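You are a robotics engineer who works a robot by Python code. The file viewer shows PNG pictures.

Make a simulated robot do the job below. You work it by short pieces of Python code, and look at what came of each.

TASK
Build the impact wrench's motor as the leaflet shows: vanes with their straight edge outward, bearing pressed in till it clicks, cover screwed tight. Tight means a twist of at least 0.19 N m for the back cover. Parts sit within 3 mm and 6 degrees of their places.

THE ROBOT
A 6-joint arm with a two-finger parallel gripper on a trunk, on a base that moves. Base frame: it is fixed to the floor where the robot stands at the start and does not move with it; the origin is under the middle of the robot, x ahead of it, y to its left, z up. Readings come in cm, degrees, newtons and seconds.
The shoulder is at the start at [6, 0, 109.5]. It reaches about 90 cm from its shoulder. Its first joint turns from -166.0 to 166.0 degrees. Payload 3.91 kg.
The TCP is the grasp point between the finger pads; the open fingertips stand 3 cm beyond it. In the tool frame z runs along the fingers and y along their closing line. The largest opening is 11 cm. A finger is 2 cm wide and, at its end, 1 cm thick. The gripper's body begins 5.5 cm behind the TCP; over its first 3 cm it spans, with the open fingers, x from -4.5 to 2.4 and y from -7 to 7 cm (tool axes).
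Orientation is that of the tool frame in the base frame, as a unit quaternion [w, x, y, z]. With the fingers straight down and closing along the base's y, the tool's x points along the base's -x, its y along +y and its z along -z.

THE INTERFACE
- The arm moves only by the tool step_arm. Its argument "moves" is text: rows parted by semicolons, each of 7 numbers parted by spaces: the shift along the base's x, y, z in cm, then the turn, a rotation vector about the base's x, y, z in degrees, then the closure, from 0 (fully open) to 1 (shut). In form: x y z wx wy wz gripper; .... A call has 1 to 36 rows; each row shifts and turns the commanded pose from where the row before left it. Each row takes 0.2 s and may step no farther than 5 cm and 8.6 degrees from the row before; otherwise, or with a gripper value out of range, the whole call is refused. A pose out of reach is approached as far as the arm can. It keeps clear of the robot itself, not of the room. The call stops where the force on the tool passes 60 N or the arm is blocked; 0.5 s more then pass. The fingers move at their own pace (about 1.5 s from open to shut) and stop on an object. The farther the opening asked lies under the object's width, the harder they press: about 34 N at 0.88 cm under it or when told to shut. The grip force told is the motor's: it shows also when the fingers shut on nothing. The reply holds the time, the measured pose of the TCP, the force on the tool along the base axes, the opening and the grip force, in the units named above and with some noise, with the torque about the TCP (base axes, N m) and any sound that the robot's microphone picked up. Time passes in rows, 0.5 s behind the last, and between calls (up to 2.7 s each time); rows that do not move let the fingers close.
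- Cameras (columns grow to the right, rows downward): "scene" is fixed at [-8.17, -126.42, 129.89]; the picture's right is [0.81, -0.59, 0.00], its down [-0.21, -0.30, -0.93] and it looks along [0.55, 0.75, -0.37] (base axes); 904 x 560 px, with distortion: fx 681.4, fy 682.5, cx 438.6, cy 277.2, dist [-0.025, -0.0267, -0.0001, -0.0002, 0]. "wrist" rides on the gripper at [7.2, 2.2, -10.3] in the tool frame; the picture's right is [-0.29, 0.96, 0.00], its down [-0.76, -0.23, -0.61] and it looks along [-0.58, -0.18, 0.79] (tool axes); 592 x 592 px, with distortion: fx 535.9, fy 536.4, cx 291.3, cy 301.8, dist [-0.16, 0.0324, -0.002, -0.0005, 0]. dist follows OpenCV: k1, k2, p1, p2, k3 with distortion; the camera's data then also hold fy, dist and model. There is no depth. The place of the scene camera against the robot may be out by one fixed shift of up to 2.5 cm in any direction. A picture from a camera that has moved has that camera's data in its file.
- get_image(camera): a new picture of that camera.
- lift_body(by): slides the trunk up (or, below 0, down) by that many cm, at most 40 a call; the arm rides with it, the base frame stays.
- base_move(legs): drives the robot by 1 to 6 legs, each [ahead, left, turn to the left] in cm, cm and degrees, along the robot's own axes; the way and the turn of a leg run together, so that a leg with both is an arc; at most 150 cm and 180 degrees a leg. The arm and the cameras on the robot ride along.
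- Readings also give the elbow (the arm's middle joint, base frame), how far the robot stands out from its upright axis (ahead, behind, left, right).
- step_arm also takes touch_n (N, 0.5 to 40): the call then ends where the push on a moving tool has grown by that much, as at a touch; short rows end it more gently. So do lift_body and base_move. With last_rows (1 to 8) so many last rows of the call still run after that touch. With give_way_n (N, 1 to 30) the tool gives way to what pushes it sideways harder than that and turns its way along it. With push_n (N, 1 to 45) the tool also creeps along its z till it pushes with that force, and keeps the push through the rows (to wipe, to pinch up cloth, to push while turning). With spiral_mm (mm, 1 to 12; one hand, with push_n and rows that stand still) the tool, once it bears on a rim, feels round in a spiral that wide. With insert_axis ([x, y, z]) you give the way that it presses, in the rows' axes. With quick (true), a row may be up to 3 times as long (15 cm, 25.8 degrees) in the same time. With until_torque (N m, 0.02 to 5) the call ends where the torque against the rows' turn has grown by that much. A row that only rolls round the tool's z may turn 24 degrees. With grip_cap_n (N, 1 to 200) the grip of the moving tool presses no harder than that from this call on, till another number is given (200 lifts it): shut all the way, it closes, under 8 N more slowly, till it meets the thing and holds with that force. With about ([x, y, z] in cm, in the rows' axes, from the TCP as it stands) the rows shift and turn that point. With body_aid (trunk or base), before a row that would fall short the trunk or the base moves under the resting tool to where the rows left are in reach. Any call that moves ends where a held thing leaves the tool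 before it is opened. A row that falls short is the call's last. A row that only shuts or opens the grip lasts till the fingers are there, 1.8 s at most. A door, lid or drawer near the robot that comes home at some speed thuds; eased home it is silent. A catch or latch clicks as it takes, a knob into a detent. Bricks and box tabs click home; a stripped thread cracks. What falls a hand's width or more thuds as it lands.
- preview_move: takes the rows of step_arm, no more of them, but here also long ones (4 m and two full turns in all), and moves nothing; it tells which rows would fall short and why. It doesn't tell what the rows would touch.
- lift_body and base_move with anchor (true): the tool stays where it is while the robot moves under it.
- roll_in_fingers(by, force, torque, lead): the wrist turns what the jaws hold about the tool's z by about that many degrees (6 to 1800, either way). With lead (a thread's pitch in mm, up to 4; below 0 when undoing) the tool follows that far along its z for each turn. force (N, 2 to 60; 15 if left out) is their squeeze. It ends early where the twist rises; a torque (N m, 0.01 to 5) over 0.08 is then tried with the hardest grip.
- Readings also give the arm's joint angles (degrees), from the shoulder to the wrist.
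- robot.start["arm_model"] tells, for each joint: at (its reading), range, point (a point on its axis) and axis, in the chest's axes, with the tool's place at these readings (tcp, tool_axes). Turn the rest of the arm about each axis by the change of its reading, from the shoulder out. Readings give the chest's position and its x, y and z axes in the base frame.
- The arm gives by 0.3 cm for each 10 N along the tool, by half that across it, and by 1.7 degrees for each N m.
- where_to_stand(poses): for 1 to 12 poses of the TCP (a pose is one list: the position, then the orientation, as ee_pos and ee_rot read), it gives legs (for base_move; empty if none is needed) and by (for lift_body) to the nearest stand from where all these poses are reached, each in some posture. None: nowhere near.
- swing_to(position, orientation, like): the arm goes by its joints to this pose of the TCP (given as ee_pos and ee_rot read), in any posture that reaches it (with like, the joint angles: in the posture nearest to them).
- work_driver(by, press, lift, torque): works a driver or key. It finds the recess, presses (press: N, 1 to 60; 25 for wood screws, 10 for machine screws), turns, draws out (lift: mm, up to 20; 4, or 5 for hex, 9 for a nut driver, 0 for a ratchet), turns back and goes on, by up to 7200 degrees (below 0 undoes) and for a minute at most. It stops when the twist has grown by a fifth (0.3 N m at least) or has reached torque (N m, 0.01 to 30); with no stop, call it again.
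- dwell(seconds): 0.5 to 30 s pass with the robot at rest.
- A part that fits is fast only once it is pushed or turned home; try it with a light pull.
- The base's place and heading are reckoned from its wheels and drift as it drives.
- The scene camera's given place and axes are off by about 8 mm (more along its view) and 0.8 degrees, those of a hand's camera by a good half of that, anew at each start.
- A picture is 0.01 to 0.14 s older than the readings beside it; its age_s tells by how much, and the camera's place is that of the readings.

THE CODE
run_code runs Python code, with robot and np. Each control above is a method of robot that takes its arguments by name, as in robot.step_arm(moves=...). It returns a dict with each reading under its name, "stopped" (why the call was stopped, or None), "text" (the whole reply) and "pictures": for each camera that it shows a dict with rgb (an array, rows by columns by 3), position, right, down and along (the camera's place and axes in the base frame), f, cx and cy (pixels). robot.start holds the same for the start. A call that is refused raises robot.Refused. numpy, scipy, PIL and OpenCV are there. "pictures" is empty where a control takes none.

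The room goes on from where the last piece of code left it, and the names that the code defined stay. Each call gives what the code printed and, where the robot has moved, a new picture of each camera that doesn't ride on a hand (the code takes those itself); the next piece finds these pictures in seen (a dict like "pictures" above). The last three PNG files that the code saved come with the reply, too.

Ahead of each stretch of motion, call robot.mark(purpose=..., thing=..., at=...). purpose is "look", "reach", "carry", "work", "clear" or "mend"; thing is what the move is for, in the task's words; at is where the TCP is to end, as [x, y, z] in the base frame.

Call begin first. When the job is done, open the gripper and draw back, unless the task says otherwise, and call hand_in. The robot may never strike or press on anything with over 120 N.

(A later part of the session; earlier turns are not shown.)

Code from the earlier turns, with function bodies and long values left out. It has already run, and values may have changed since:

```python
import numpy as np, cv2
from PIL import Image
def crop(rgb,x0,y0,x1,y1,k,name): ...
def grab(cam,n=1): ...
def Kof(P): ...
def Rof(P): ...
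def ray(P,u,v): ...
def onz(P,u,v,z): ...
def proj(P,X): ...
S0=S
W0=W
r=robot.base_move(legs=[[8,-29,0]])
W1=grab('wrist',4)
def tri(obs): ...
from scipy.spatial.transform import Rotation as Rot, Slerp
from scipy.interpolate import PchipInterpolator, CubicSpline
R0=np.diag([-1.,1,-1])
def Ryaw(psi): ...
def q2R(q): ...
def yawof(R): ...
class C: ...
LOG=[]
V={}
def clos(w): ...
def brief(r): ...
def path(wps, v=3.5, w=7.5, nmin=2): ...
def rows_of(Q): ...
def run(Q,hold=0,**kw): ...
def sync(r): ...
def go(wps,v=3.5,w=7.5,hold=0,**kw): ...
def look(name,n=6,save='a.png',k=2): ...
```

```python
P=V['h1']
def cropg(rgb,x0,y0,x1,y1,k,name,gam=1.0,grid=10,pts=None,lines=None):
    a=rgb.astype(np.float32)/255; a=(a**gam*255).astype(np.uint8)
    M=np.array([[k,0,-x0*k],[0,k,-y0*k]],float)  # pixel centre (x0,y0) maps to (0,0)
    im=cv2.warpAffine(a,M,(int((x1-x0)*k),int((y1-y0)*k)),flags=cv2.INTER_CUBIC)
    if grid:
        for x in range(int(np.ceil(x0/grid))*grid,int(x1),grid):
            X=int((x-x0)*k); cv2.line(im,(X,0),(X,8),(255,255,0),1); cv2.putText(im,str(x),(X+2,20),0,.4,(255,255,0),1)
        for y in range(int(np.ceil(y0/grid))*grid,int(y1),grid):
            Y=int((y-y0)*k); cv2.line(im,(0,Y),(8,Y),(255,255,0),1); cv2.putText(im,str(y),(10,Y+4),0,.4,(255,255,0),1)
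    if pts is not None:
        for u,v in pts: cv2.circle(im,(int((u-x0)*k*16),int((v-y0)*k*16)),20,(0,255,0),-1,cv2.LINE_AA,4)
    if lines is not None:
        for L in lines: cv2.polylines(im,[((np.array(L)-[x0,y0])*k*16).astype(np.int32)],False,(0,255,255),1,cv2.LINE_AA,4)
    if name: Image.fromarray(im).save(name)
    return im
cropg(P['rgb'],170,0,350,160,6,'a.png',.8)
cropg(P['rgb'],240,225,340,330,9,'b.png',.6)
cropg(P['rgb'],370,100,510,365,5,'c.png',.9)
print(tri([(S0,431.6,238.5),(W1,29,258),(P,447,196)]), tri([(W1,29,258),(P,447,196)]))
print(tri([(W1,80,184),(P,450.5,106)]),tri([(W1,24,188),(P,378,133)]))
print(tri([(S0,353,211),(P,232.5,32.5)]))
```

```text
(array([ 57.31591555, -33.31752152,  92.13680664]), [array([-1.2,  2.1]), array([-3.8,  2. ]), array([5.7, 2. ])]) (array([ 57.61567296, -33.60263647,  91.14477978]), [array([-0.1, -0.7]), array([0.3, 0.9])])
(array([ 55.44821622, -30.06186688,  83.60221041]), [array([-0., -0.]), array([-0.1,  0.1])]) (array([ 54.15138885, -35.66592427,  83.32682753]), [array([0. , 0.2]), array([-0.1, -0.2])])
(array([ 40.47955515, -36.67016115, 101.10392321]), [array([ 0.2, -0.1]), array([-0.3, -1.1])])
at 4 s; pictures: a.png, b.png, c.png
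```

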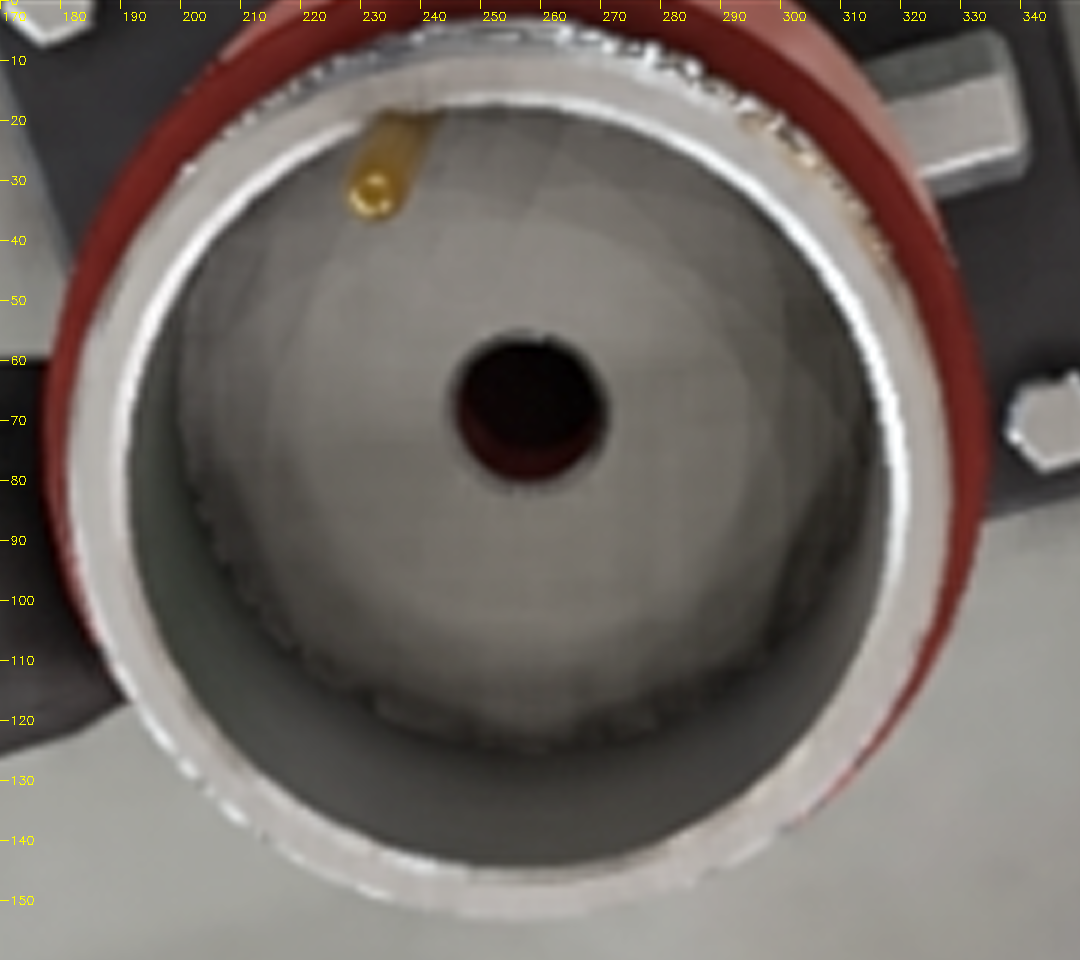

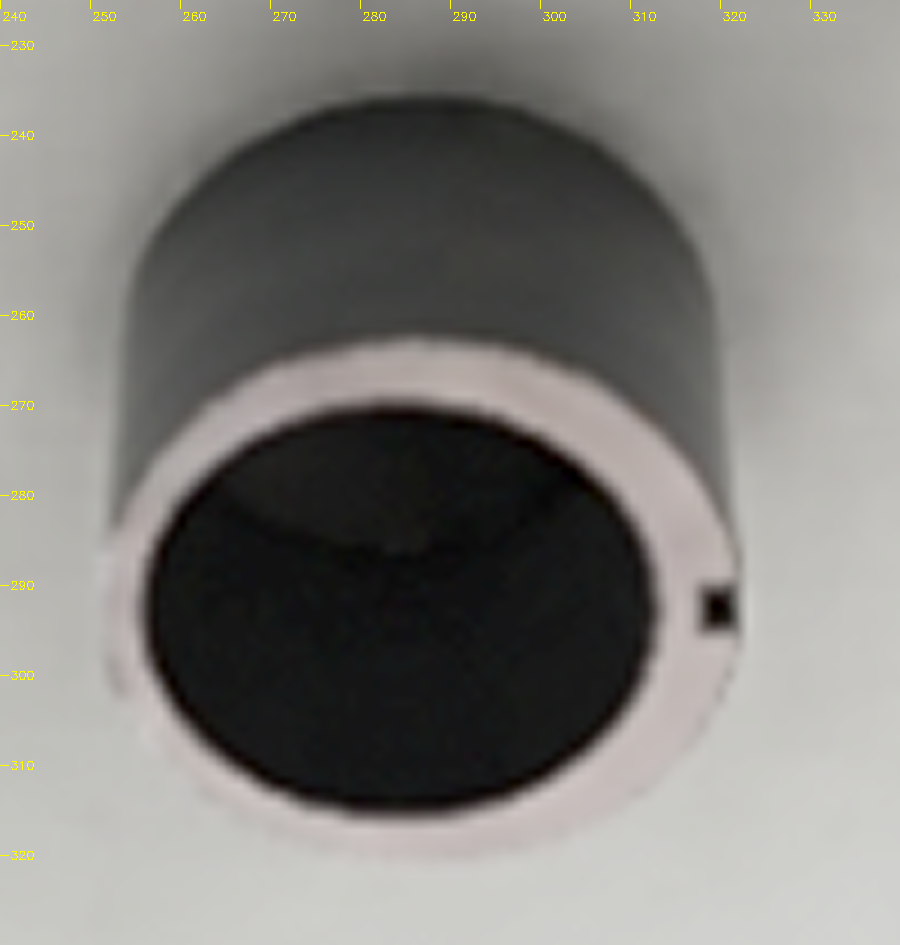

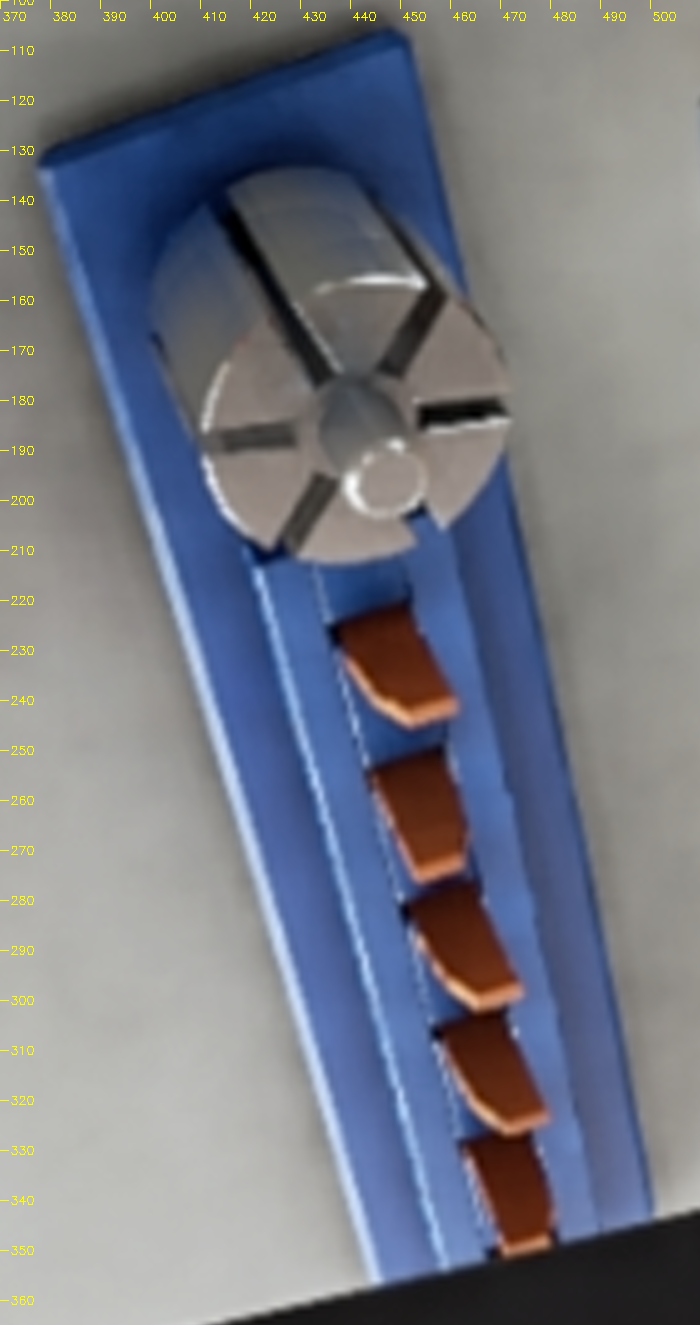

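```python
from scipy.optimize import least_squares
from scipy.ndimage import map_coordinates, gaussian_filter
def onzN(P,uv,z):
    uv=np.array(uv,float).reshape(-1,1,2)
    n=cv2.undistortPointsIter(uv,Kof(P),np.array(P['dist'],float),None,None,(3,100,1e-9))[:,0]
    d=np.c_[n,np.ones(len(n))]@Rof(P); p=np.array(P['position'],float)
    return p+d*((z-p[2])/d[:,2])[:,None]
def circ(c,r,z,a=None):
    a=np.radians(np.linspace(0,360,121) if a is None else np.array(a,float)); return np.c_[c[0]+r*np.cos(a),c[1]+r*np.sin(a),np.full(len(a),z)]
def fitc(X,r=None):
    X=np.array(X)[:,:2]; A=np.c_[2*X,np.ones(len(X))]; s=np.linalg.lstsq(A,(X**2).sum(1),rcond=None)[0]
    x0=[s[0],s[1],np.sqrt(s[2]+s[0]**2+s[1]**2)]
    if r is None:
        o=least_squares(lambda x:np.linalg.norm(X-x[:2],axis=1)-x[2],x0,loss='soft_l1',f_scale=.01); return o.x[:2],o.x[2],np.median(np.abs(o.fun))
    o=least_squares(lambda x:np.linalg.norm(X-x[:2],axis=1)-r,x0[:2],loss='soft_l1',f_scale=.01); return o.x[:2],r,np.median(np.abs(o.fun))
def edges(P,uv,nrm,win=3,sign=0,ch=None,thr=2.0):
    g=P['rgb'].astype(float); g=g.mean(2) if ch is None else g@np.array(ch,float)
    g=gaussian_filter(g,.6); t=np.arange(-win,win+.01,.1); out=[]
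    for p,n in zip(uv,nrm):
        q=p[None]+t[:,None]*n[None]
        if q.min()<1 or q[:,0].max()>g.shape[1]-2 or q[:,1].max()>g.shape[0]-2: continue
        a=map_coordinates(g,[q[:,1],q[:,0]],order=3,prefilter=False); d=np.gradient(a,t); d=np.abs(d) if sign==0 else d*sign
        i=np.argmax(d)
        if 0<i<len(t)-1 and d[i]>thr: out.append(q[i])
    return np.array(out).reshape(-1,2)
def cedges(P,c,r,z,a=None,win=3,sign=0,ch=None,thr=2.0):
    a=np.arange(0,360,4.) if a is None else np.array(a,float)
    uv=proj(P,circ(c,r,z,a)); tg=proj(P,circ(c,r,z,a+.5))-uv; n=np.c_[tg[:,1],-tg[:,0]]; n/=np.linalg.norm(n,axis=1)[:,None]
    o=proj(P,circ(c,r*1.02,z,a))-uv; n*=np.sign((n*o).sum(1))[:,None]
    return edges(P,uv,n,win,sign,ch,thr)
def az(v): return np.degrees(np.arctan2(v[1],v[0]))
P=V['h1']
for zr in (98.5,99,99.5):
    c,r_,e=fitc(onzN(P,[(191.3,80),(255,18),(318,80),(255,144.5),(210,125),(300,125),(300,36)],zr)); print('rim',zr,c,r_,e)
for zc in (87.3,87.8,88.3):
    co,ro,e=fitc(onzN(P,[(251.7,292),(286,262.5),(322.3,290),(287,320.5),(262,312.5),(305,267.5),(265,269.5),(314,310)],zc))
    ci,ri,e=fitc(onzN(P,[(256,292),(284,269.7),(313,293),(284,315.8)],zc))
    g=onz(P,319.5,292.6,zc); print('cyl',zc,co,ro,ci,ri,'groove',az(g[:2]-co),np.linalg.norm(g[:2]-co),'ecc',az(ci-co),np.linalg.norm(ci-co))
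for zb in (82.8,83.3,83.8):
    print('cyl bottom',zb,fitc(onzN(P,[(254.3,258),(260,247.5),(270,240),(287,235.5),(305,240.5),(315,249.5),(319,258)],zb)))
for zf in (95,95.5,96,96.5):
    print('floor',zf,fitc(onzN(P,[(199.5,68),(210,100),(230,118),(258,125),(285,117),(305,100),(315,70)],zf)),onz(P,258,68,zf))
for zp in (100.5,101,101.5): print('pin',onz(P,232.5,32.7,zp))
print('S rim',[onz(S0,372.2,223.3,z) for z in (98.5,99,99.5)])
```

```text
rim 98.5 [ 43.05662684 -37.80769987] 2.863758633428536 0.006779452085172721
rim 99 [ 42.97090682 -37.70420163] 2.805777594673232 0.006766087363137885
rim 99.5 [ 42.88518735 -37.60070357] 2.7477965719612794 0.006752162028279773
cyl 87.3 [ 59.80691064 -48.62835778] 2.936778642552854 [ 59.72284749 -48.81601769] 2.3709772935948075 groove 54.16169332501306 2.7070685366759 ecc -114.13022286036814 0.20562795146477153
cyl 87.8 [ 59.51460538 -48.40646929] 2.8958893697600896 [ 59.43177958 -48.59149791] 2.337946126961398 groove 54.16074953375976 2.6694075413059437 ecc -114.11509086532736 0.2027207478344653
cyl 88.3 [ 59.22230026 -48.18458043] 2.8550001899978756 [ 59.14071168 -48.36697814] 2.304914960223358 groove 54.15977659931202 2.6317461556150423 ecc -114.09951202817619 0.1998139663257706
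cyl bottom 82.8 (array([ 59.8878385 , -48.72457055]), np.float64(2.9619537801637645), np.float64(0.00982995484749738))
cyl bottom 83.3 (array([ 59.62715538, -48.52619278]), np.float64(2.92529144693477), np.float64(0.009713257313272994))
cyl bottom 83.8 (array([ 59.3664714 , -48.32781414]), np.float64(2.8886284178012414), np.float64(0.00959644916024116))
floor 95 (array([ 43.12873802, -37.96315833]), np.float64(2.9419785255006596), np.float64(0.014902747796163851)) [ 43.11411674 -37.87516937  95.        ]
floor 95.5 (array([ 43.05253992, -37.86978072]), np.float64(2.8897555655659057), np.float64(0.014685922358296022)) [ 43.03813028 -37.7833785   95.5       ]
floor 96 (array([ 42.97633786, -37.7764033 ]), np.float64(2.8375347030046965), np.float64(0.014468353959342206)) [ 42.96214382 -37.69158763  96.        ]
floor 96.5 (array([ 42.90013172, -37.68302606]), np.float64(2.7853159829457375), np.float64(0.014250037190799425)) [ 42.88615735 -37.59979675  96.5       ]
pin [ 40.56845201 -36.80301735 100.5       ]
pin [ 40.53014324 -36.71260269 101.        ]
pin [ 40.49183446 -36.62218803 101.5       ]
S rim [array([ 43.82220089, -36.54429199,  98.5       ]), array([ 42.99403586, -37.97588976,  99.        ]), array([ 42.16587082, -39.40748753,  99.5       ])]
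at 4 s; pictures: none, as the robot has not moved
```

```python
robot.mark(purpose='reach',thing='cylinder',at=[59.6,-48.5,97])
go([(54,-44,108,-80,clos(9.5)),(59.6,-48.5,97,-126,clos(8.5))])
P=look('c1')
```

```text
t 8.6 pos [59.38, -48.63, 97.1] cmd [ 59.6 -48.5  97. ] yaw -125.59/-126.00 z [-0.0054  0.0017 -1.    ] F [0.3, 0.5, -0.8] T [0.03, 0.01, 0.0] open 8.49 gf 0.0 stop None
    joint angles: [23.8, 42.9, 0.0, 79.5, 0.0, 57.8, 102.0] | joints allow a turn about the tool's z of: [70.0, -270.0] | trunk travel left (down, up): [-53.5, 5.5]
c1 cam [ 65.22 -44.07 107.37] in tool [  7.09   2.04 -10.29] vs cmd [  6.89   1.94 -10.37]
at 9 s; pictures: scene, a.png
```

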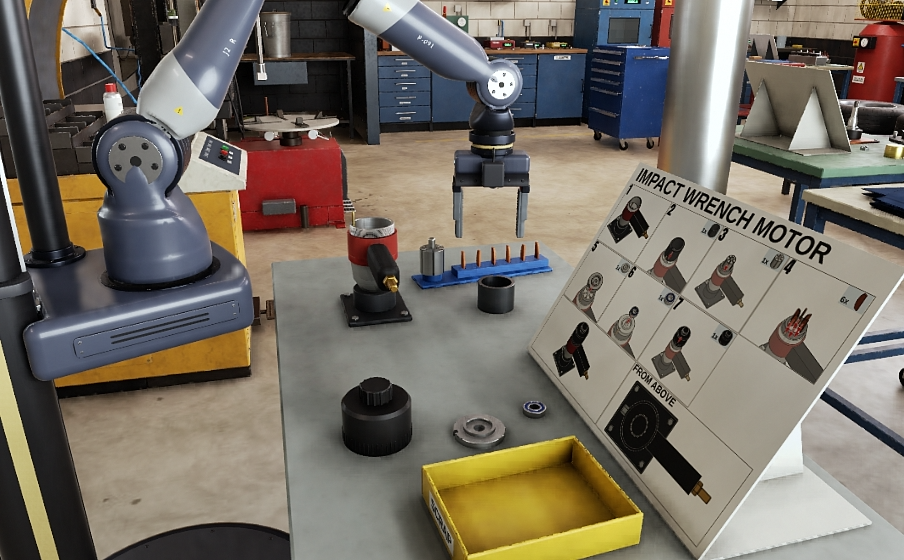

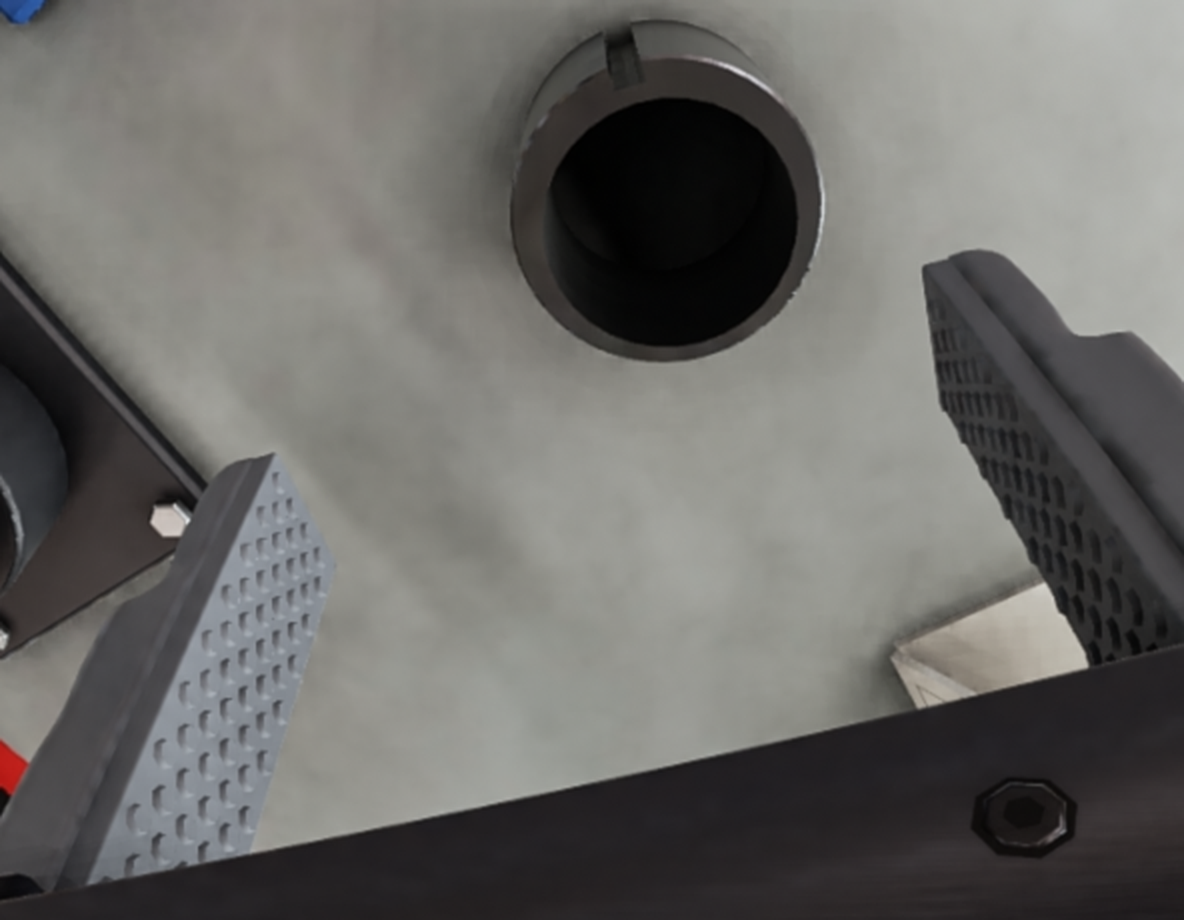

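```python
def fing(P,boxes,name,k=8):
    ims=[cropg(P['rgb'],x,y,x+50,y+90,k,None,.7) for x,y in boxes]; return np.hstack(ims)
a=np.hstack([fing(V['h1'],[(85,225),(495,108)],None,7),fing(V['c1'],[(125,215),(445,122)],None,7)])
Image.fromarray(a).save('a.png')
cropg(V['c1']['rgb'],245,0,425,190,6,'b.png',.6)
for n in ('h1','c1'):
    P=V[n]; print(n,(Rof(P)@P['R']).round(4),(Rof(P)@Ryaw(P['cmd'][1])).round(4))
print((Rof(W0)@q2R(robot.start['ee_rot'])).round(4))
print((Rof(W1)@q2R(r['ee_rot'])).round(4))
```

```text
h1 [[-2.903e-01  9.569e-01 -8.000e-04]
 [-7.600e-01 -2.310e-01 -6.076e-01]
 [-5.816e-01 -1.758e-01  7.943e-01]] [[-0.2871  0.9579 -0.0035]
 [-0.7624 -0.2307 -0.6047]
 [-0.5801 -0.171   0.7965]]
c1 [[-0.2905  0.9569 -0.0013]
 [-0.7605 -0.2317 -0.6065]
 [-0.5808 -0.1753  0.795 ]] [[-0.2836  0.9589  0.0034]
 [-0.7611 -0.2229 -0.6091]
 [-0.5834 -0.1754  0.793 ]]
[[-0.29    0.9571 -0.0026]
 [-0.7584 -0.2315 -0.6094]
 [-0.5838 -0.1747  0.7929]]
[[-0.2904  0.9569  0.0021]
 [-0.7613 -0.2297 -0.6063]
 [-0.5796 -0.1777  0.7952]]
at 9 s; pictures: a.png, b.png
```

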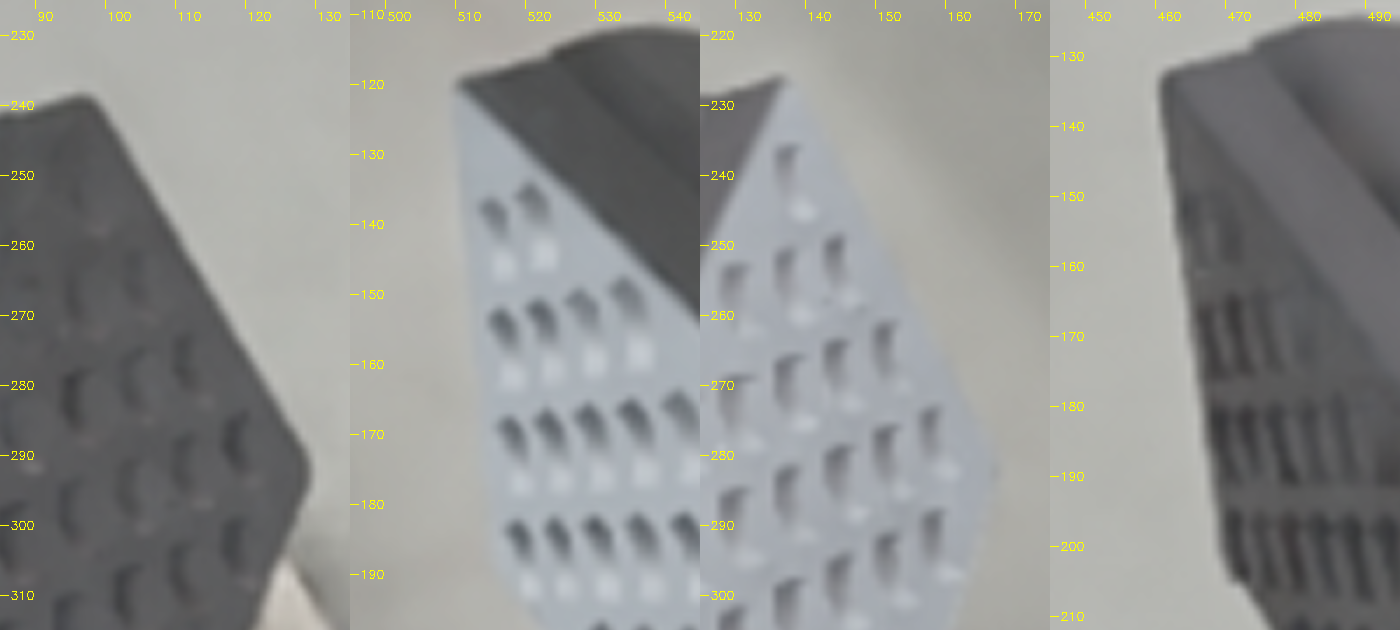

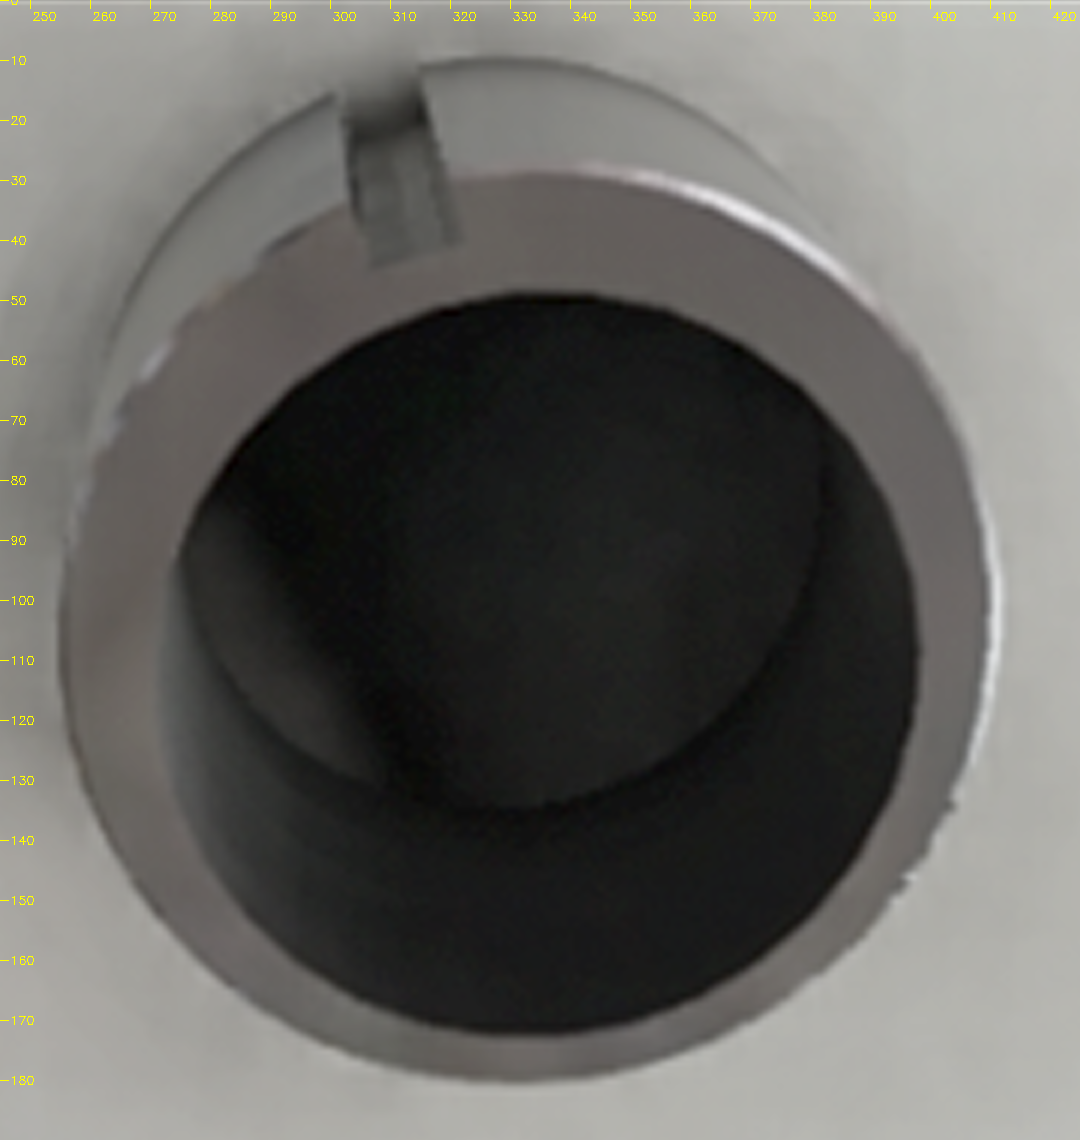

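```python
rt=np.array([-0.2902,0.957,0]);rt/=np.linalg.norm(rt); al=np.array([-0.5814,-0.1763,0.7943]);al-=rt*(al@rt);al/=np.linalg.norm(al)
RC=np.array([rt,np.cross(al,rt),al]); TC=np.array([7.22,2.19,-10.3]); print(RC.round(4))
def toolpose(P):
    R=Rof(P).T@RC; U,_,Vt=np.linalg.svd(R); R=U@Vt; return np.array(P['position'])-R@TC,R
for n in V:
    p,R=toolpose(V[n]); print(n,p.round(2),round(yawof(R),2),R[:,2].round(4))
def toolcam(P,cal):
    Q=dict(P); Rc=Rot.from_rotvec(cal[3:6]).as_matrix()@RC
    Q['position']=TC+cal[:3]; Q['right'],Q['down'],Q['along']=Rc; return Q
def fix(P,cal,dp=None):
    p,R=toolpose(P)
    if dp is not None: p=p+dp[:3]; R=Rot.from_rotvec(dp[3:]).as_matrix()@R
    Q=toolcam(P,cal); Rc=Rof(Q)@R.T; Q['position']=p+R@Q['position']; Q['right'],Q['down'],Q['along']=Rc; return Q
FC=[(10.98,-1,1,97.7,238.2),(10.98,-1,-1,129.8,292),(10.98,1,1,509.8,119.3),(10.98,1,-1,515.7,188),
    (8.49,-1,1,137,225.7),(8.49,-1,-1,167.8,282),(8.49,1,1,460.5,132.6),(8.49,1,-1,470,204.5)]
def fres(cal,hw,do):
    Q=toolcam(W0,cal); X=[[sx*hw,sy*(o+do)/2,3.0] for o,sy,sx,u,v in FC]
    return (proj(Q,X)-np.array([f[3:] for f in FC])).ravel()
print(fres(np.zeros(6),1,0).round(1))
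o=least_squares(lambda x:np.r_[fres(x[:6],x[6],x[7])/.5,x[:3]/.3,x[3:6]/.006,(x[6]-1)/.2,x[7]/.05],np.r_[np.zeros(6),1,0]); print(o.x.round(4),o.fun.round(1))
cal=o.x[:6]
for c_ in (np.zeros(6),cal):
  for zc in (87.3,87.8,88.3):
    P=fix(V['c1'],c_); co,ro,e=fitc(onzN(P,[(254.5,107),(333,180.2),(412,102),(340,26.5),(280,161),(390,153),(392,52),(275,55)],zc))
    P=fix(V['h1'],c_); co2,ro2,e=fitc(onzN(P,[(251.7,292),(286,262.5),(322.3,290),(287,320.5),(262,312.5),(305,267.5),(265,269.5),(314,310)],zc))
    print(zc,co.round(2),round(ro,3),co2.round(2),round(ro2,3))
```

```text
[[-0.2902  0.957   0.    ]
 [-0.7601 -0.2305 -0.6075]
 [-0.5814 -0.1763  0.7943]]
w0 [ 40.67  21.13 117.56] 0.01 [ 1.e-03 -2.e-04 -1.e+00]
w1 [ 48.87  -7.87 117.59] 0.1 [-2.1e-03  4.0e-04 -1.0e+00]
h1 [ 44.87 -37.16 112.86] -19.82 [-8.0e-04  4.9e-03 -1.0e+00]
c1 [ 59.2  -48.65  97.09] -125.61 [-0.0037  0.0015 -1.    ]
[  6.2  10.    4.3   7.7 -29.5  25.5 -28.5  21.9   4.1  11.5   1.8   8.5
 -26.3  23.9 -25.6  16. ]
[-0.8313 -0.4827  0.9001  0.0021  0.005  -0.0077  0.9713  0.0776] [-0.8 -0.5  0.1  1.1  0.5  0.8  0.8  4.   0.7 -0.5  0.4  0.1 -1.   0.3
 -0.7 -5.2 -2.8 -1.6  3.   0.4  0.8 -1.3 -0.1  1.6]
87.3 [ 61.17 -49.08] 2.943 [ 59.81 -48.63] 2.937
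87.8 [ 61.27 -48.95] 2.869 [ 59.51 -48.4 ] 2.896
88.3 [ 61.37 -48.83] 2.796 [ 59.22 -48.18] 2.855
87.3 [ 60.4  -49.25] 2.814 [ 59.86 -49.19] 2.87
87.8 [ 60.51 -49.13] 2.741 [ 59.56 -48.97] 2.829
88.3 [ 60.61 -49.  ] 2.667 [ 59.27 -48.74] 2.788
at 9 s; pictures: none, as the robot has not moved
```

```python
def tiles(lst,name,k=8,half=20,gam=.7,ncol=4,norm=True):
    ims=[]
    for it in lst:
        P,u,v=it[:3]; x0,y0=int(round(u))-half,int(round(v))-half
        rgb=P['rgb']
        if norm:
            sub=rgb[max(0,y0):y0+2*half,max(0,x0):x0+2*half]; lo,hi=np.percentile(sub,1),np.percentile(sub,99.5)
            rgb=np.clip((rgb.astype(float)-lo)/(hi-lo+1)*255,0,255).astype(np.uint8)
        ims.append(cropg(rgb,x0,y0,x0+2*half,y0+2*half,k,None,gam,10,pts=[(u,v)]))
    while len(ims)%ncol: ims.append(np.zeros_like(ims[0]))
    Image.fromarray(np.vstack([np.hstack(ims[i:i+ncol]) for i in range(0,len(ims),ncol)])).save(name)
h1,c1=V['h1'],V['c1']
tiles([(h1,346,70),(h1,178,2),(c1,85,260),(c1,1,318),(c1,12,11),(h1,378,133),(W1,24,188),(W1,80,184),(h1,450.5,106),(W1,3,140),(h1,362,78),(c1,446,327),(h1,126,305),(W1,29,258),(h1,447,196),(c1,103,250)],'a.png')
tiles([(W0,515.7,188),(W1,515.7,188),(h1,515.7,188),(c1,470,204.5),(W0,509.8,119.3),(W0,129.8,292),(W0,97.7,238.2),(c1,167.8,282)],'b.png',gam=1)
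```

```text
at 9 s; pictures: a.png, b.png
```

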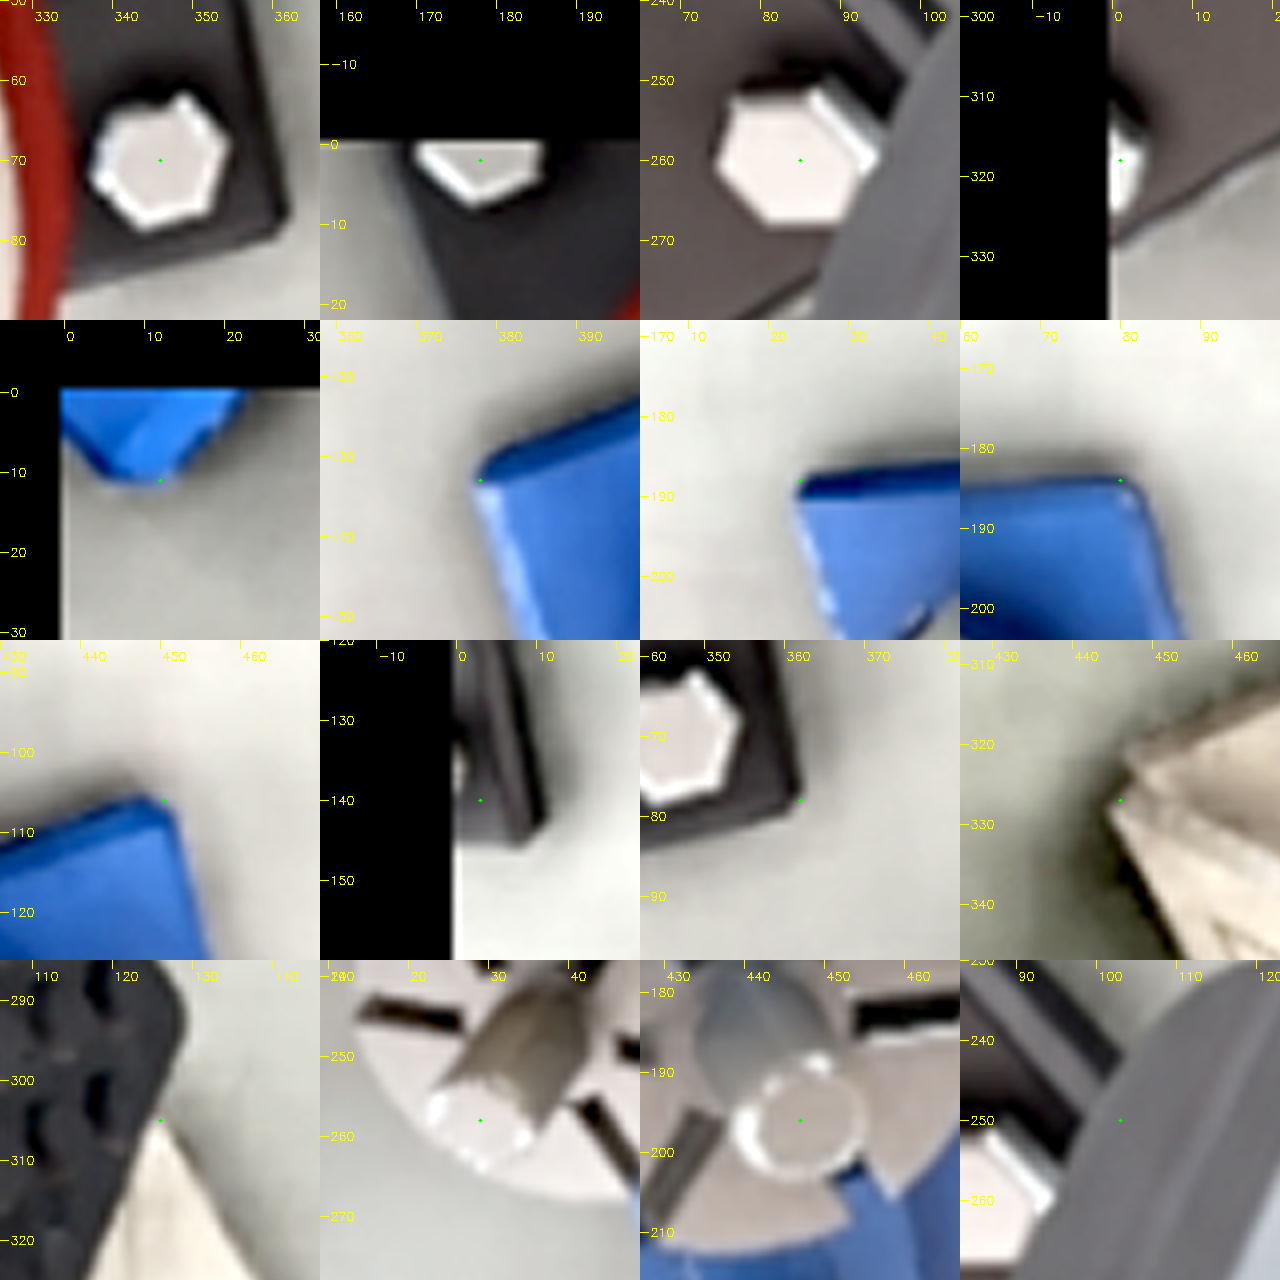

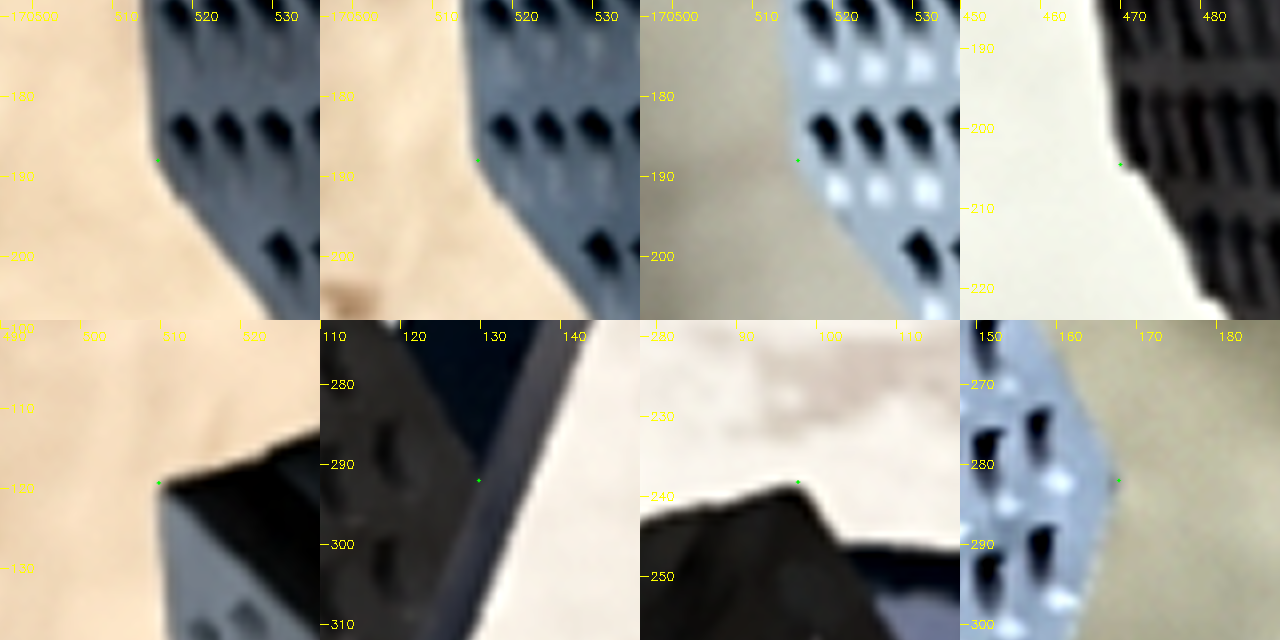

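```python
class BA:
    def __init__(s): s.x0={}; s.pr={}; s.terms=[]; s.views=[]
    def par(s,n,v,sig=None):
        if n not in s.x0: s.x0[n]=np.atleast_1d(np.array(v,float))
        if sig is not None: s.pr[n]=(np.atleast_1d(np.array(v,float)),np.array(sig,float))
    def view(s,n,sp=.02,sr=.0004):
        if n not in s.views: s.views.append(n); s.par('d_'+n,np.zeros(6),[sp]*3+[sr]*3)
    def add(s,name,f): s.terms=[t for t in s.terms if t[0]!=name]+[(name,f)]
    def un(s,x):
        d={};i=0
        for n,v in s.x0.items(): d[n]=x[i:i+len(v)]; i+=len(v)
        return d
    def cams(s,d): return {n:fix(V[n],d['cal'],d['d_'+n]) for n in s.views}
    def res(s,x,split=False):
        d=s.un(x); cams=s.cams(d)
        R=[(n,np.ravel(f(d,cams))) for n,f in s.terms]+[('pr_'+n,(d[n]-m)/sg) for n,(m,sg) in s.pr.items()]
        return R if split else np.concatenate([r for n,r in R])
    def solve(s,show=(),verbose=True):
        o=least_squares(s.res,np.concatenate(list(s.x0.values())),loss='soft_l1',f_scale=1.5,x_scale='jac',max_nfev=60)
        s.x0=s.un(o.x); s.d=s.x0; s.c=s.cams(s.d)
        sd=s.un(np.sqrt(np.diag(np.linalg.pinv(o.jac.T@o.jac)))); s.sd=sd
        if verbose: print('rms:',', '.join('%s %.1f'%(n,np.sqrt(np.mean(r**2))) for n,r in s.res(o.x,True)))
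        for n in show: print(n,s.d[n].round(4),'+-',sd[n].round(4))
def cres(P,uv,c,r,z):
    X=onzN(P,uv,z); dist=np.linalg.norm(X-P['position'],axis=1)
    return (np.linalg.norm(X[:,:2]-np.array(c)[:2],axis=1)-r)/dist*P['f']
def addc(B,name,vn,uv,f,sig=.4):
    uv=np.array(uv,float); B.view(vn); w=1/(sig*np.sqrt(max(1,len(uv)/8)))
    B.add(name+'@'+vn,lambda d,c:cres(c[vn],uv,*f(d))*w)
def addp(B,name,vn,uv,f,sig=.6):
    uv=np.array(uv,float); B.view(vn)
    B.add(name+'@'+vn,lambda d,c:(proj(c[vn],f(d))-uv)/sig)
B=BA(); B.par('cal',np.zeros(6),[.4]*3+[.007]*3); B.par('fg',[1,0,3.0],[.2,.05,.5])
FC=[(10.98,-1,1,97.7,238.2,.5),(10.98,-1,-1,129.8,292,.7),(10.98,1,1,509.8,119.3,.5),(10.98,1,-1,515.7,188.5,1),
    (8.49,-1,1,137,225.7,.5),(8.49,-1,-1,167.8,282,.7),(8.49,1,1,460.5,132.6,.5),(8.49,1,-1,469.5,202,2)]
def fterm(d,c):
    hw,do,zt=d['fg']; A=np.array(FC); X=np.c_[A[:,2]*hw,A[:,1]*(A[:,0]+do)/2,np.full(len(A),zt)]
    return (proj(toolcam(W0,d['cal']),X)-A[:,3:5])/A[:,5:6]
B.add('fingers',fterm)
B.view('w1',.05,.001)
B.par('rkL',[54,-35.6,83.5]);B.par('rkR',[55.4,-30,83.5]);B.par('rot',[57.6,-33.6,91]);B.par('pc',[50,-35,84])
for vn,uv,s_ in (('w1',(23.2,190),.7),('h1',(377,133.3),.7),('c1',(5.5,11.3),1.5)): addp(B,'rkL',vn,uv,lambda d:d['rkL'],s_)
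for vn,uv in (('w1',(80.5,184.5)),('h1',(451,108))): addp(B,'rkR',vn,uv,lambda d:d['rkR'],1)
for vn,uv in (('w1',(28.8,258)),('h1',(446.8,196))): addp(B,'rot',vn,uv,lambda d:d['rot'],.5)
for vn,uv in (('w1',(7,146)),('h1',(361.8,78.5))): addp(B,'pc',vn,uv,lambda d:d['pc'],1)
B.par('cyl',[60.3,-49,87.8,2.87]);B.par('cyli',[60.2,-49.2,2.33]);B.par('zt',[83.3])
for vn,pts,pi in (('c1',[(254.5,107),(333,180.2),(412,102),(340,26.5),(280,161),(390,153),(392,52),(275,55)],[(271,108),(335,48.3),(398,110),(333,172.8)]),('h1',[(251.7,292),(286,262.5),(322.3,290),(287,320.5),(262,312.5),(305,267.5),(265,269.5),(314,310)],[(256,292),(284,269.7),(313,293),(284,315.8)])):
    P=V[vn]; co,ro,e=fitc(onzN(P,pts,87.8)); E=cedges(P,co,ro,87.8,win=2); addc(B,'cylo',vn,E,lambda d:(d['cyl'][:2],d['cyl'][3],d['cyl'][2]),.6)
    ci,ri,e=fitc(onzN(P,pi,87.8)); E=cedges(P,ci,ri,87.8,win=2,sign=1); addc(B,'cyli',vn,E,lambda d:(d['cyli'][:2],d['cyli'][2],d['cyl'][2]),.3)
addc(B,'cylb','h1',[(254.3,258),(260,247.5),(270,240),(287,235.5),(305,240.5),(315,249.5),(319,258)],lambda d:(d['cyl'][:2],d['cyl'][3],d['zt'][0]),.6)
addc(B,'cylb','c1',[(263,57),(272,38),(290,20.5),(300,15.5),(318,10.3),(330,9.5),(345,11.5),(362,19)],lambda d:(d['cyl'][:2],d['cyl'][3],d['zt'][0]),.6)
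addc(B,'cylib','c1',[(279,105),(290,121),(305,130.5),(330,135),(355,127),(372,111),(381,92),(382.5,75)],lambda d:(d['cyli'][:2],d['cyli'][2],d['zt'][0]),1)
B.par('hou',[43,-38,99,2.85]);B.par('bolt',[6,-22,84.5])
def bolt(d,k): a=np.radians(d['bolt'][1]+45+90*k); return [d['hou'][0]+d['bolt'][0]*np.cos(a),d['hou'][1]+d['bolt'][0]*np.sin(a),d['bolt'][2]]
addp(B,'bA','h1',(346,70.5),lambda d:bolt(d,0));addp(B,'bB','h1',(178,-.5),lambda d:bolt(d,2),1);addp(B,'bC','c1',(83.5,260.5),lambda d:bolt(d,3))
addc(B,'rim','h1',[(191.3,80),(255,18),(318,80),(255,144.5),(210,125),(300,125),(300,36)],lambda d:(d['hou'][:2],d['hou'][3],d['hou'][2]),.6)
B.solve(['cal','fg','cyl','cyli','zt','hou','bolt','rkL','rkR','rot','pc'])
```

```text
rms: fingers 0.4, rkL@w1 1.0, rkL@h1 1.2, rkL@c1 0.7, rkR@w1 1.1, rkR@h1 0.7, rot@w1 0.0, rot@h1 0.0, pc@w1 0.0, pc@h1 0.0, cylo@c1 0.3, cyli@c1 0.3, cylo@h1 0.3, cyli@h1 0.1, cylb@h1 0.5, cylb@c1 0.5, cylib@c1 0.4, bA@h1 16.4, bB@h1 2.6, bC@c1 1.7, rim@h1 0.9, pr_cal 1.2, pr_fg 1.5, pr_d_w1 0.5, pr_d_h1 0.2, pr_d_c1 0.2
cal [-0.851  -0.5193  0.3079 -0.0018  0.0035 -0.0091] +- [0.0641 0.0193 0.3885 0.0018 0.0014 0.0011]
fg [0.9641 0.1193 2.4888] +- [0.0111 0.0728 0.3918]
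cyl [ 60.2521 -49.4415  87.0237   2.9422] +- [0.034  0.0276 0.3949 0.0132]
cyli [ 60.149  -49.6299   2.4033] +- [0.0337 0.027  0.0095]
zt [82.6714] +- [0.401]
hou [ 43.9789 -38.9765  96.0096   3.116 ] +- [0.0496 0.0463 0.4347 0.0281]
bolt [  6.3276 -18.8968  85.1357] +- [0.0385 0.4925 0.4055]
rkL [ 54.7542 -36.4325  83.0574] +- [0.0543 0.0637 0.4034]
rkR [ 56.336  -30.8598  82.9167] +- [0.1249 0.088  0.4542]
rot [ 58.3335 -34.4497  90.5333] +- [0.0809 0.0537 0.4075]
pc [ 50.4469 -35.1513  83.4235] +- [0.0909 0.0862 0.4522]
at 9 s; pictures: none, as the robot has not moved
```

```python
B.pr['fg']=(np.array([1,0,3.0]),np.array([.2,.1,.01])); B.pr['cal']=(np.zeros(6),np.array([.8]*3+[.008]*3))
B.x0['bolt']=np.array([4.3,-22,83.5,4.3])
def bolt(d,k):
    sx,sy=[(1,1),(-1,1),(-1,-1),(1,-1)][k]; a=np.radians(d['bolt'][1]); x,y=sx*d['bolt'][0],sy*d['bolt'][3]
    return [d['hou'][0]+x*np.cos(a)-y*np.sin(a),d['hou'][1]+x*np.sin(a)+y*np.cos(a),d['bolt'][2]]
B.solve(['cal','fg','cyl','cyli','zt','hou','bolt','rkL','rkR','rot','pc'])
c=B.c
for z in (83,83.3): print([onz(c['h1'],346,70.5,z).round(2),onz(c['h1'],178,-.5,z).round(2),onz(c['c1'],83.5,260.5,z).round(2),onz(c['c1'],-4,322,z).round(2)])
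zc=B.d['cyl'][2]
G=onzN(c['c1'],[(304,34),(306.7,44.7),(322,40),(319.3,29.3)],zc); print(G, az(G.mean(0)[:2]-B.d['cyl'][:2]), np.linalg.norm(G[1]-G[2]),np.linalg.norm(G[1:3].mean(0)[:2]-B.d['cyl'][:2]))
print(az(onz(c['h1'],319.5,292.6,zc)[:2]-B.d['cyl'][:2]))
for zr in (97,97.5,98):
    cc,r_,e=fitc(onzN(c['h1'],[(191.3,80),(255,18),(318,80),(255,144.5),(210,125),(300,125),(300,36)],zr)); print('rim',zr,cc,r_,e)
```

```text
rms: fingers 0.3, rkL@w1 0.9, rkL@h1 1.1, rkL@c1 0.6, rkR@w1 1.1, rkR@h1 0.7, rot@w1 0.0, rot@h1 0.0, pc@w1 0.0, pc@h1 0.0, cylo@c1 0.3, cyli@c1 0.3, cylo@h1 0.4, cyli@h1 0.1, cylb@h1 0.4, cylb@c1 0.4, cylib@c1 0.4, bA@h1 0.0, bB@h1 0.1, bC@c1 0.0, rim@h1 0.9, pr_cal 0.8, pr_fg 1.1, pr_d_w1 0.5, pr_d_h1 0.2, pr_d_c1 0.1
cal [-7.842e-01 -5.139e-01  7.350e-01 -4.000e-04  2.600e-03 -9.200e-03] +- [0.0649 0.0191 0.0908 0.0017 0.0013 0.0011]
fg [0.9718 0.1944 2.9999] +- [0.0112 0.0749 0.01  ]
cyl [ 60.2766 -49.4316  86.5845   2.9457] +- [0.034  0.0273 0.0884 0.0134]
cyli [ 60.1746 -49.6189   2.407 ] +- [0.0336 0.0267 0.0097]
zt [82.2406] +- [0.1115]
hou [ 43.8396 -38.7831  96.3599   3.0264] +- [0.0422 0.0391 0.1546 0.0237]
bolt [  3.861  -21.7635  83.3198   4.8647] +- [0.0505 0.5449 0.1383 0.0348]
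rkL [ 54.769  -36.4135  82.6126] +- [0.0532 0.0624 0.123 ]
rkR [ 56.3407 -30.8265  82.5065] +- [0.1241 0.0884 0.2555]
rot [ 58.3271 -34.4152  90.1283] +- [0.0803 0.0546 0.1588]
pc [ 50.4529 -35.1206  83.0009] +- [0.0902 0.0865 0.2497]
[array([ 49.31, -35.72,  83.  ]), array([ 38.44, -41.94,  83.  ]), array([ 45.36, -44.74,  83.  ]), array([ 37.89, -42.04,  83.  ])]
[array([ 49.23, -35.7 ,  83.3 ]), array([ 38.45, -41.88,  83.3 ]), array([ 45.61, -44.73,  83.3 ]), array([ 38.22, -42.07,  83.3 ])]
[[ 61.76965    -46.91558088  86.58452973]
 [ 61.53558377 -47.21664451  86.58452973]
 [ 61.99221133 -47.5460766   86.58452973]
 [ 62.2214204  -47.24306695  86.58452973]] 53.93529415986311 0.563057924338934 2.5328627212059143
53.85114023245587
rim 97 [ 43.74256993 -38.65883992] 2.9502448347809156 0.007389317696893993
rim 97.5 [ 43.65695298 -38.55624485] 2.8922987143842946 0.007363493798997478
rim 98 [ 43.57133654 -38.45364994] 2.834352604484081 0.007337155051346134
at 9 s; pictures: none, as the robot has not moved
```

```python
def actual(n=None):
    P=V[n] if n else robot.get_image(camera='wrist')['pictures']['wrist']
    p,R=toolpose(P); y=yawof(R); return p,C.psi+((y-C.psi+180)%360-180),R
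def rebase():
    p,y,R=actual(); print('actual',p.round(3),round(y,2),R[:,2].round(4),'err',(p-C.p).round(3),round(y-C.psi,2)); C.p=p.copy(); C.psi=y
def show():
    p,y,R=actual(); print('actual',p.round(3),round(y,2),R[:,2].round(4),'err',(p-C.p).round(3),round(y-C.psi,2))
C.p=C.p+[-.2,-.12,0]; C.psi+=.25
robot.mark(purpose='reach',thing='cylinder',at=[60.28,-49.43,88.5])
go([(60.2,-49.35,92,-126.1,clos(7.8)),(60.28,-49.43,88.5,-126.1,clos(7.2))],v=2.5)
show(); P=look('c2')
```

```text
t 10.5 pos [60.37, -49.25, 89.46] cmd [ 60.28 -49.43  88.5 ] yaw -126.51/-126.10 z [-0.0108  0.0125 -0.9999] F [-1.3, 1.0, 19.2] T [0.49, 0.66, -0.02] open 7.23 gf 1.1 stop None
    joint angles: [24.3, 52.8, 0.0, 77.5, 0.5, 50.6, 101.9] | joints allow a turn about the tool's z of: [70.0, -270.0] | trunk travel left (down, up): [-53.5, 5.5]
actual [ 60.227 -49.369  89.35 ] -126.44 [-0.009   0.0124 -0.9999] err [-0.053  0.061  0.85 ] -0.34
c2 cam [ 66.37 -44.99  99.65] in tool [  7.03   2.12 -10.2 ] vs cmd [  7.18   2.3  -11.15]
at 11 s; pictures: scene, a.png
```

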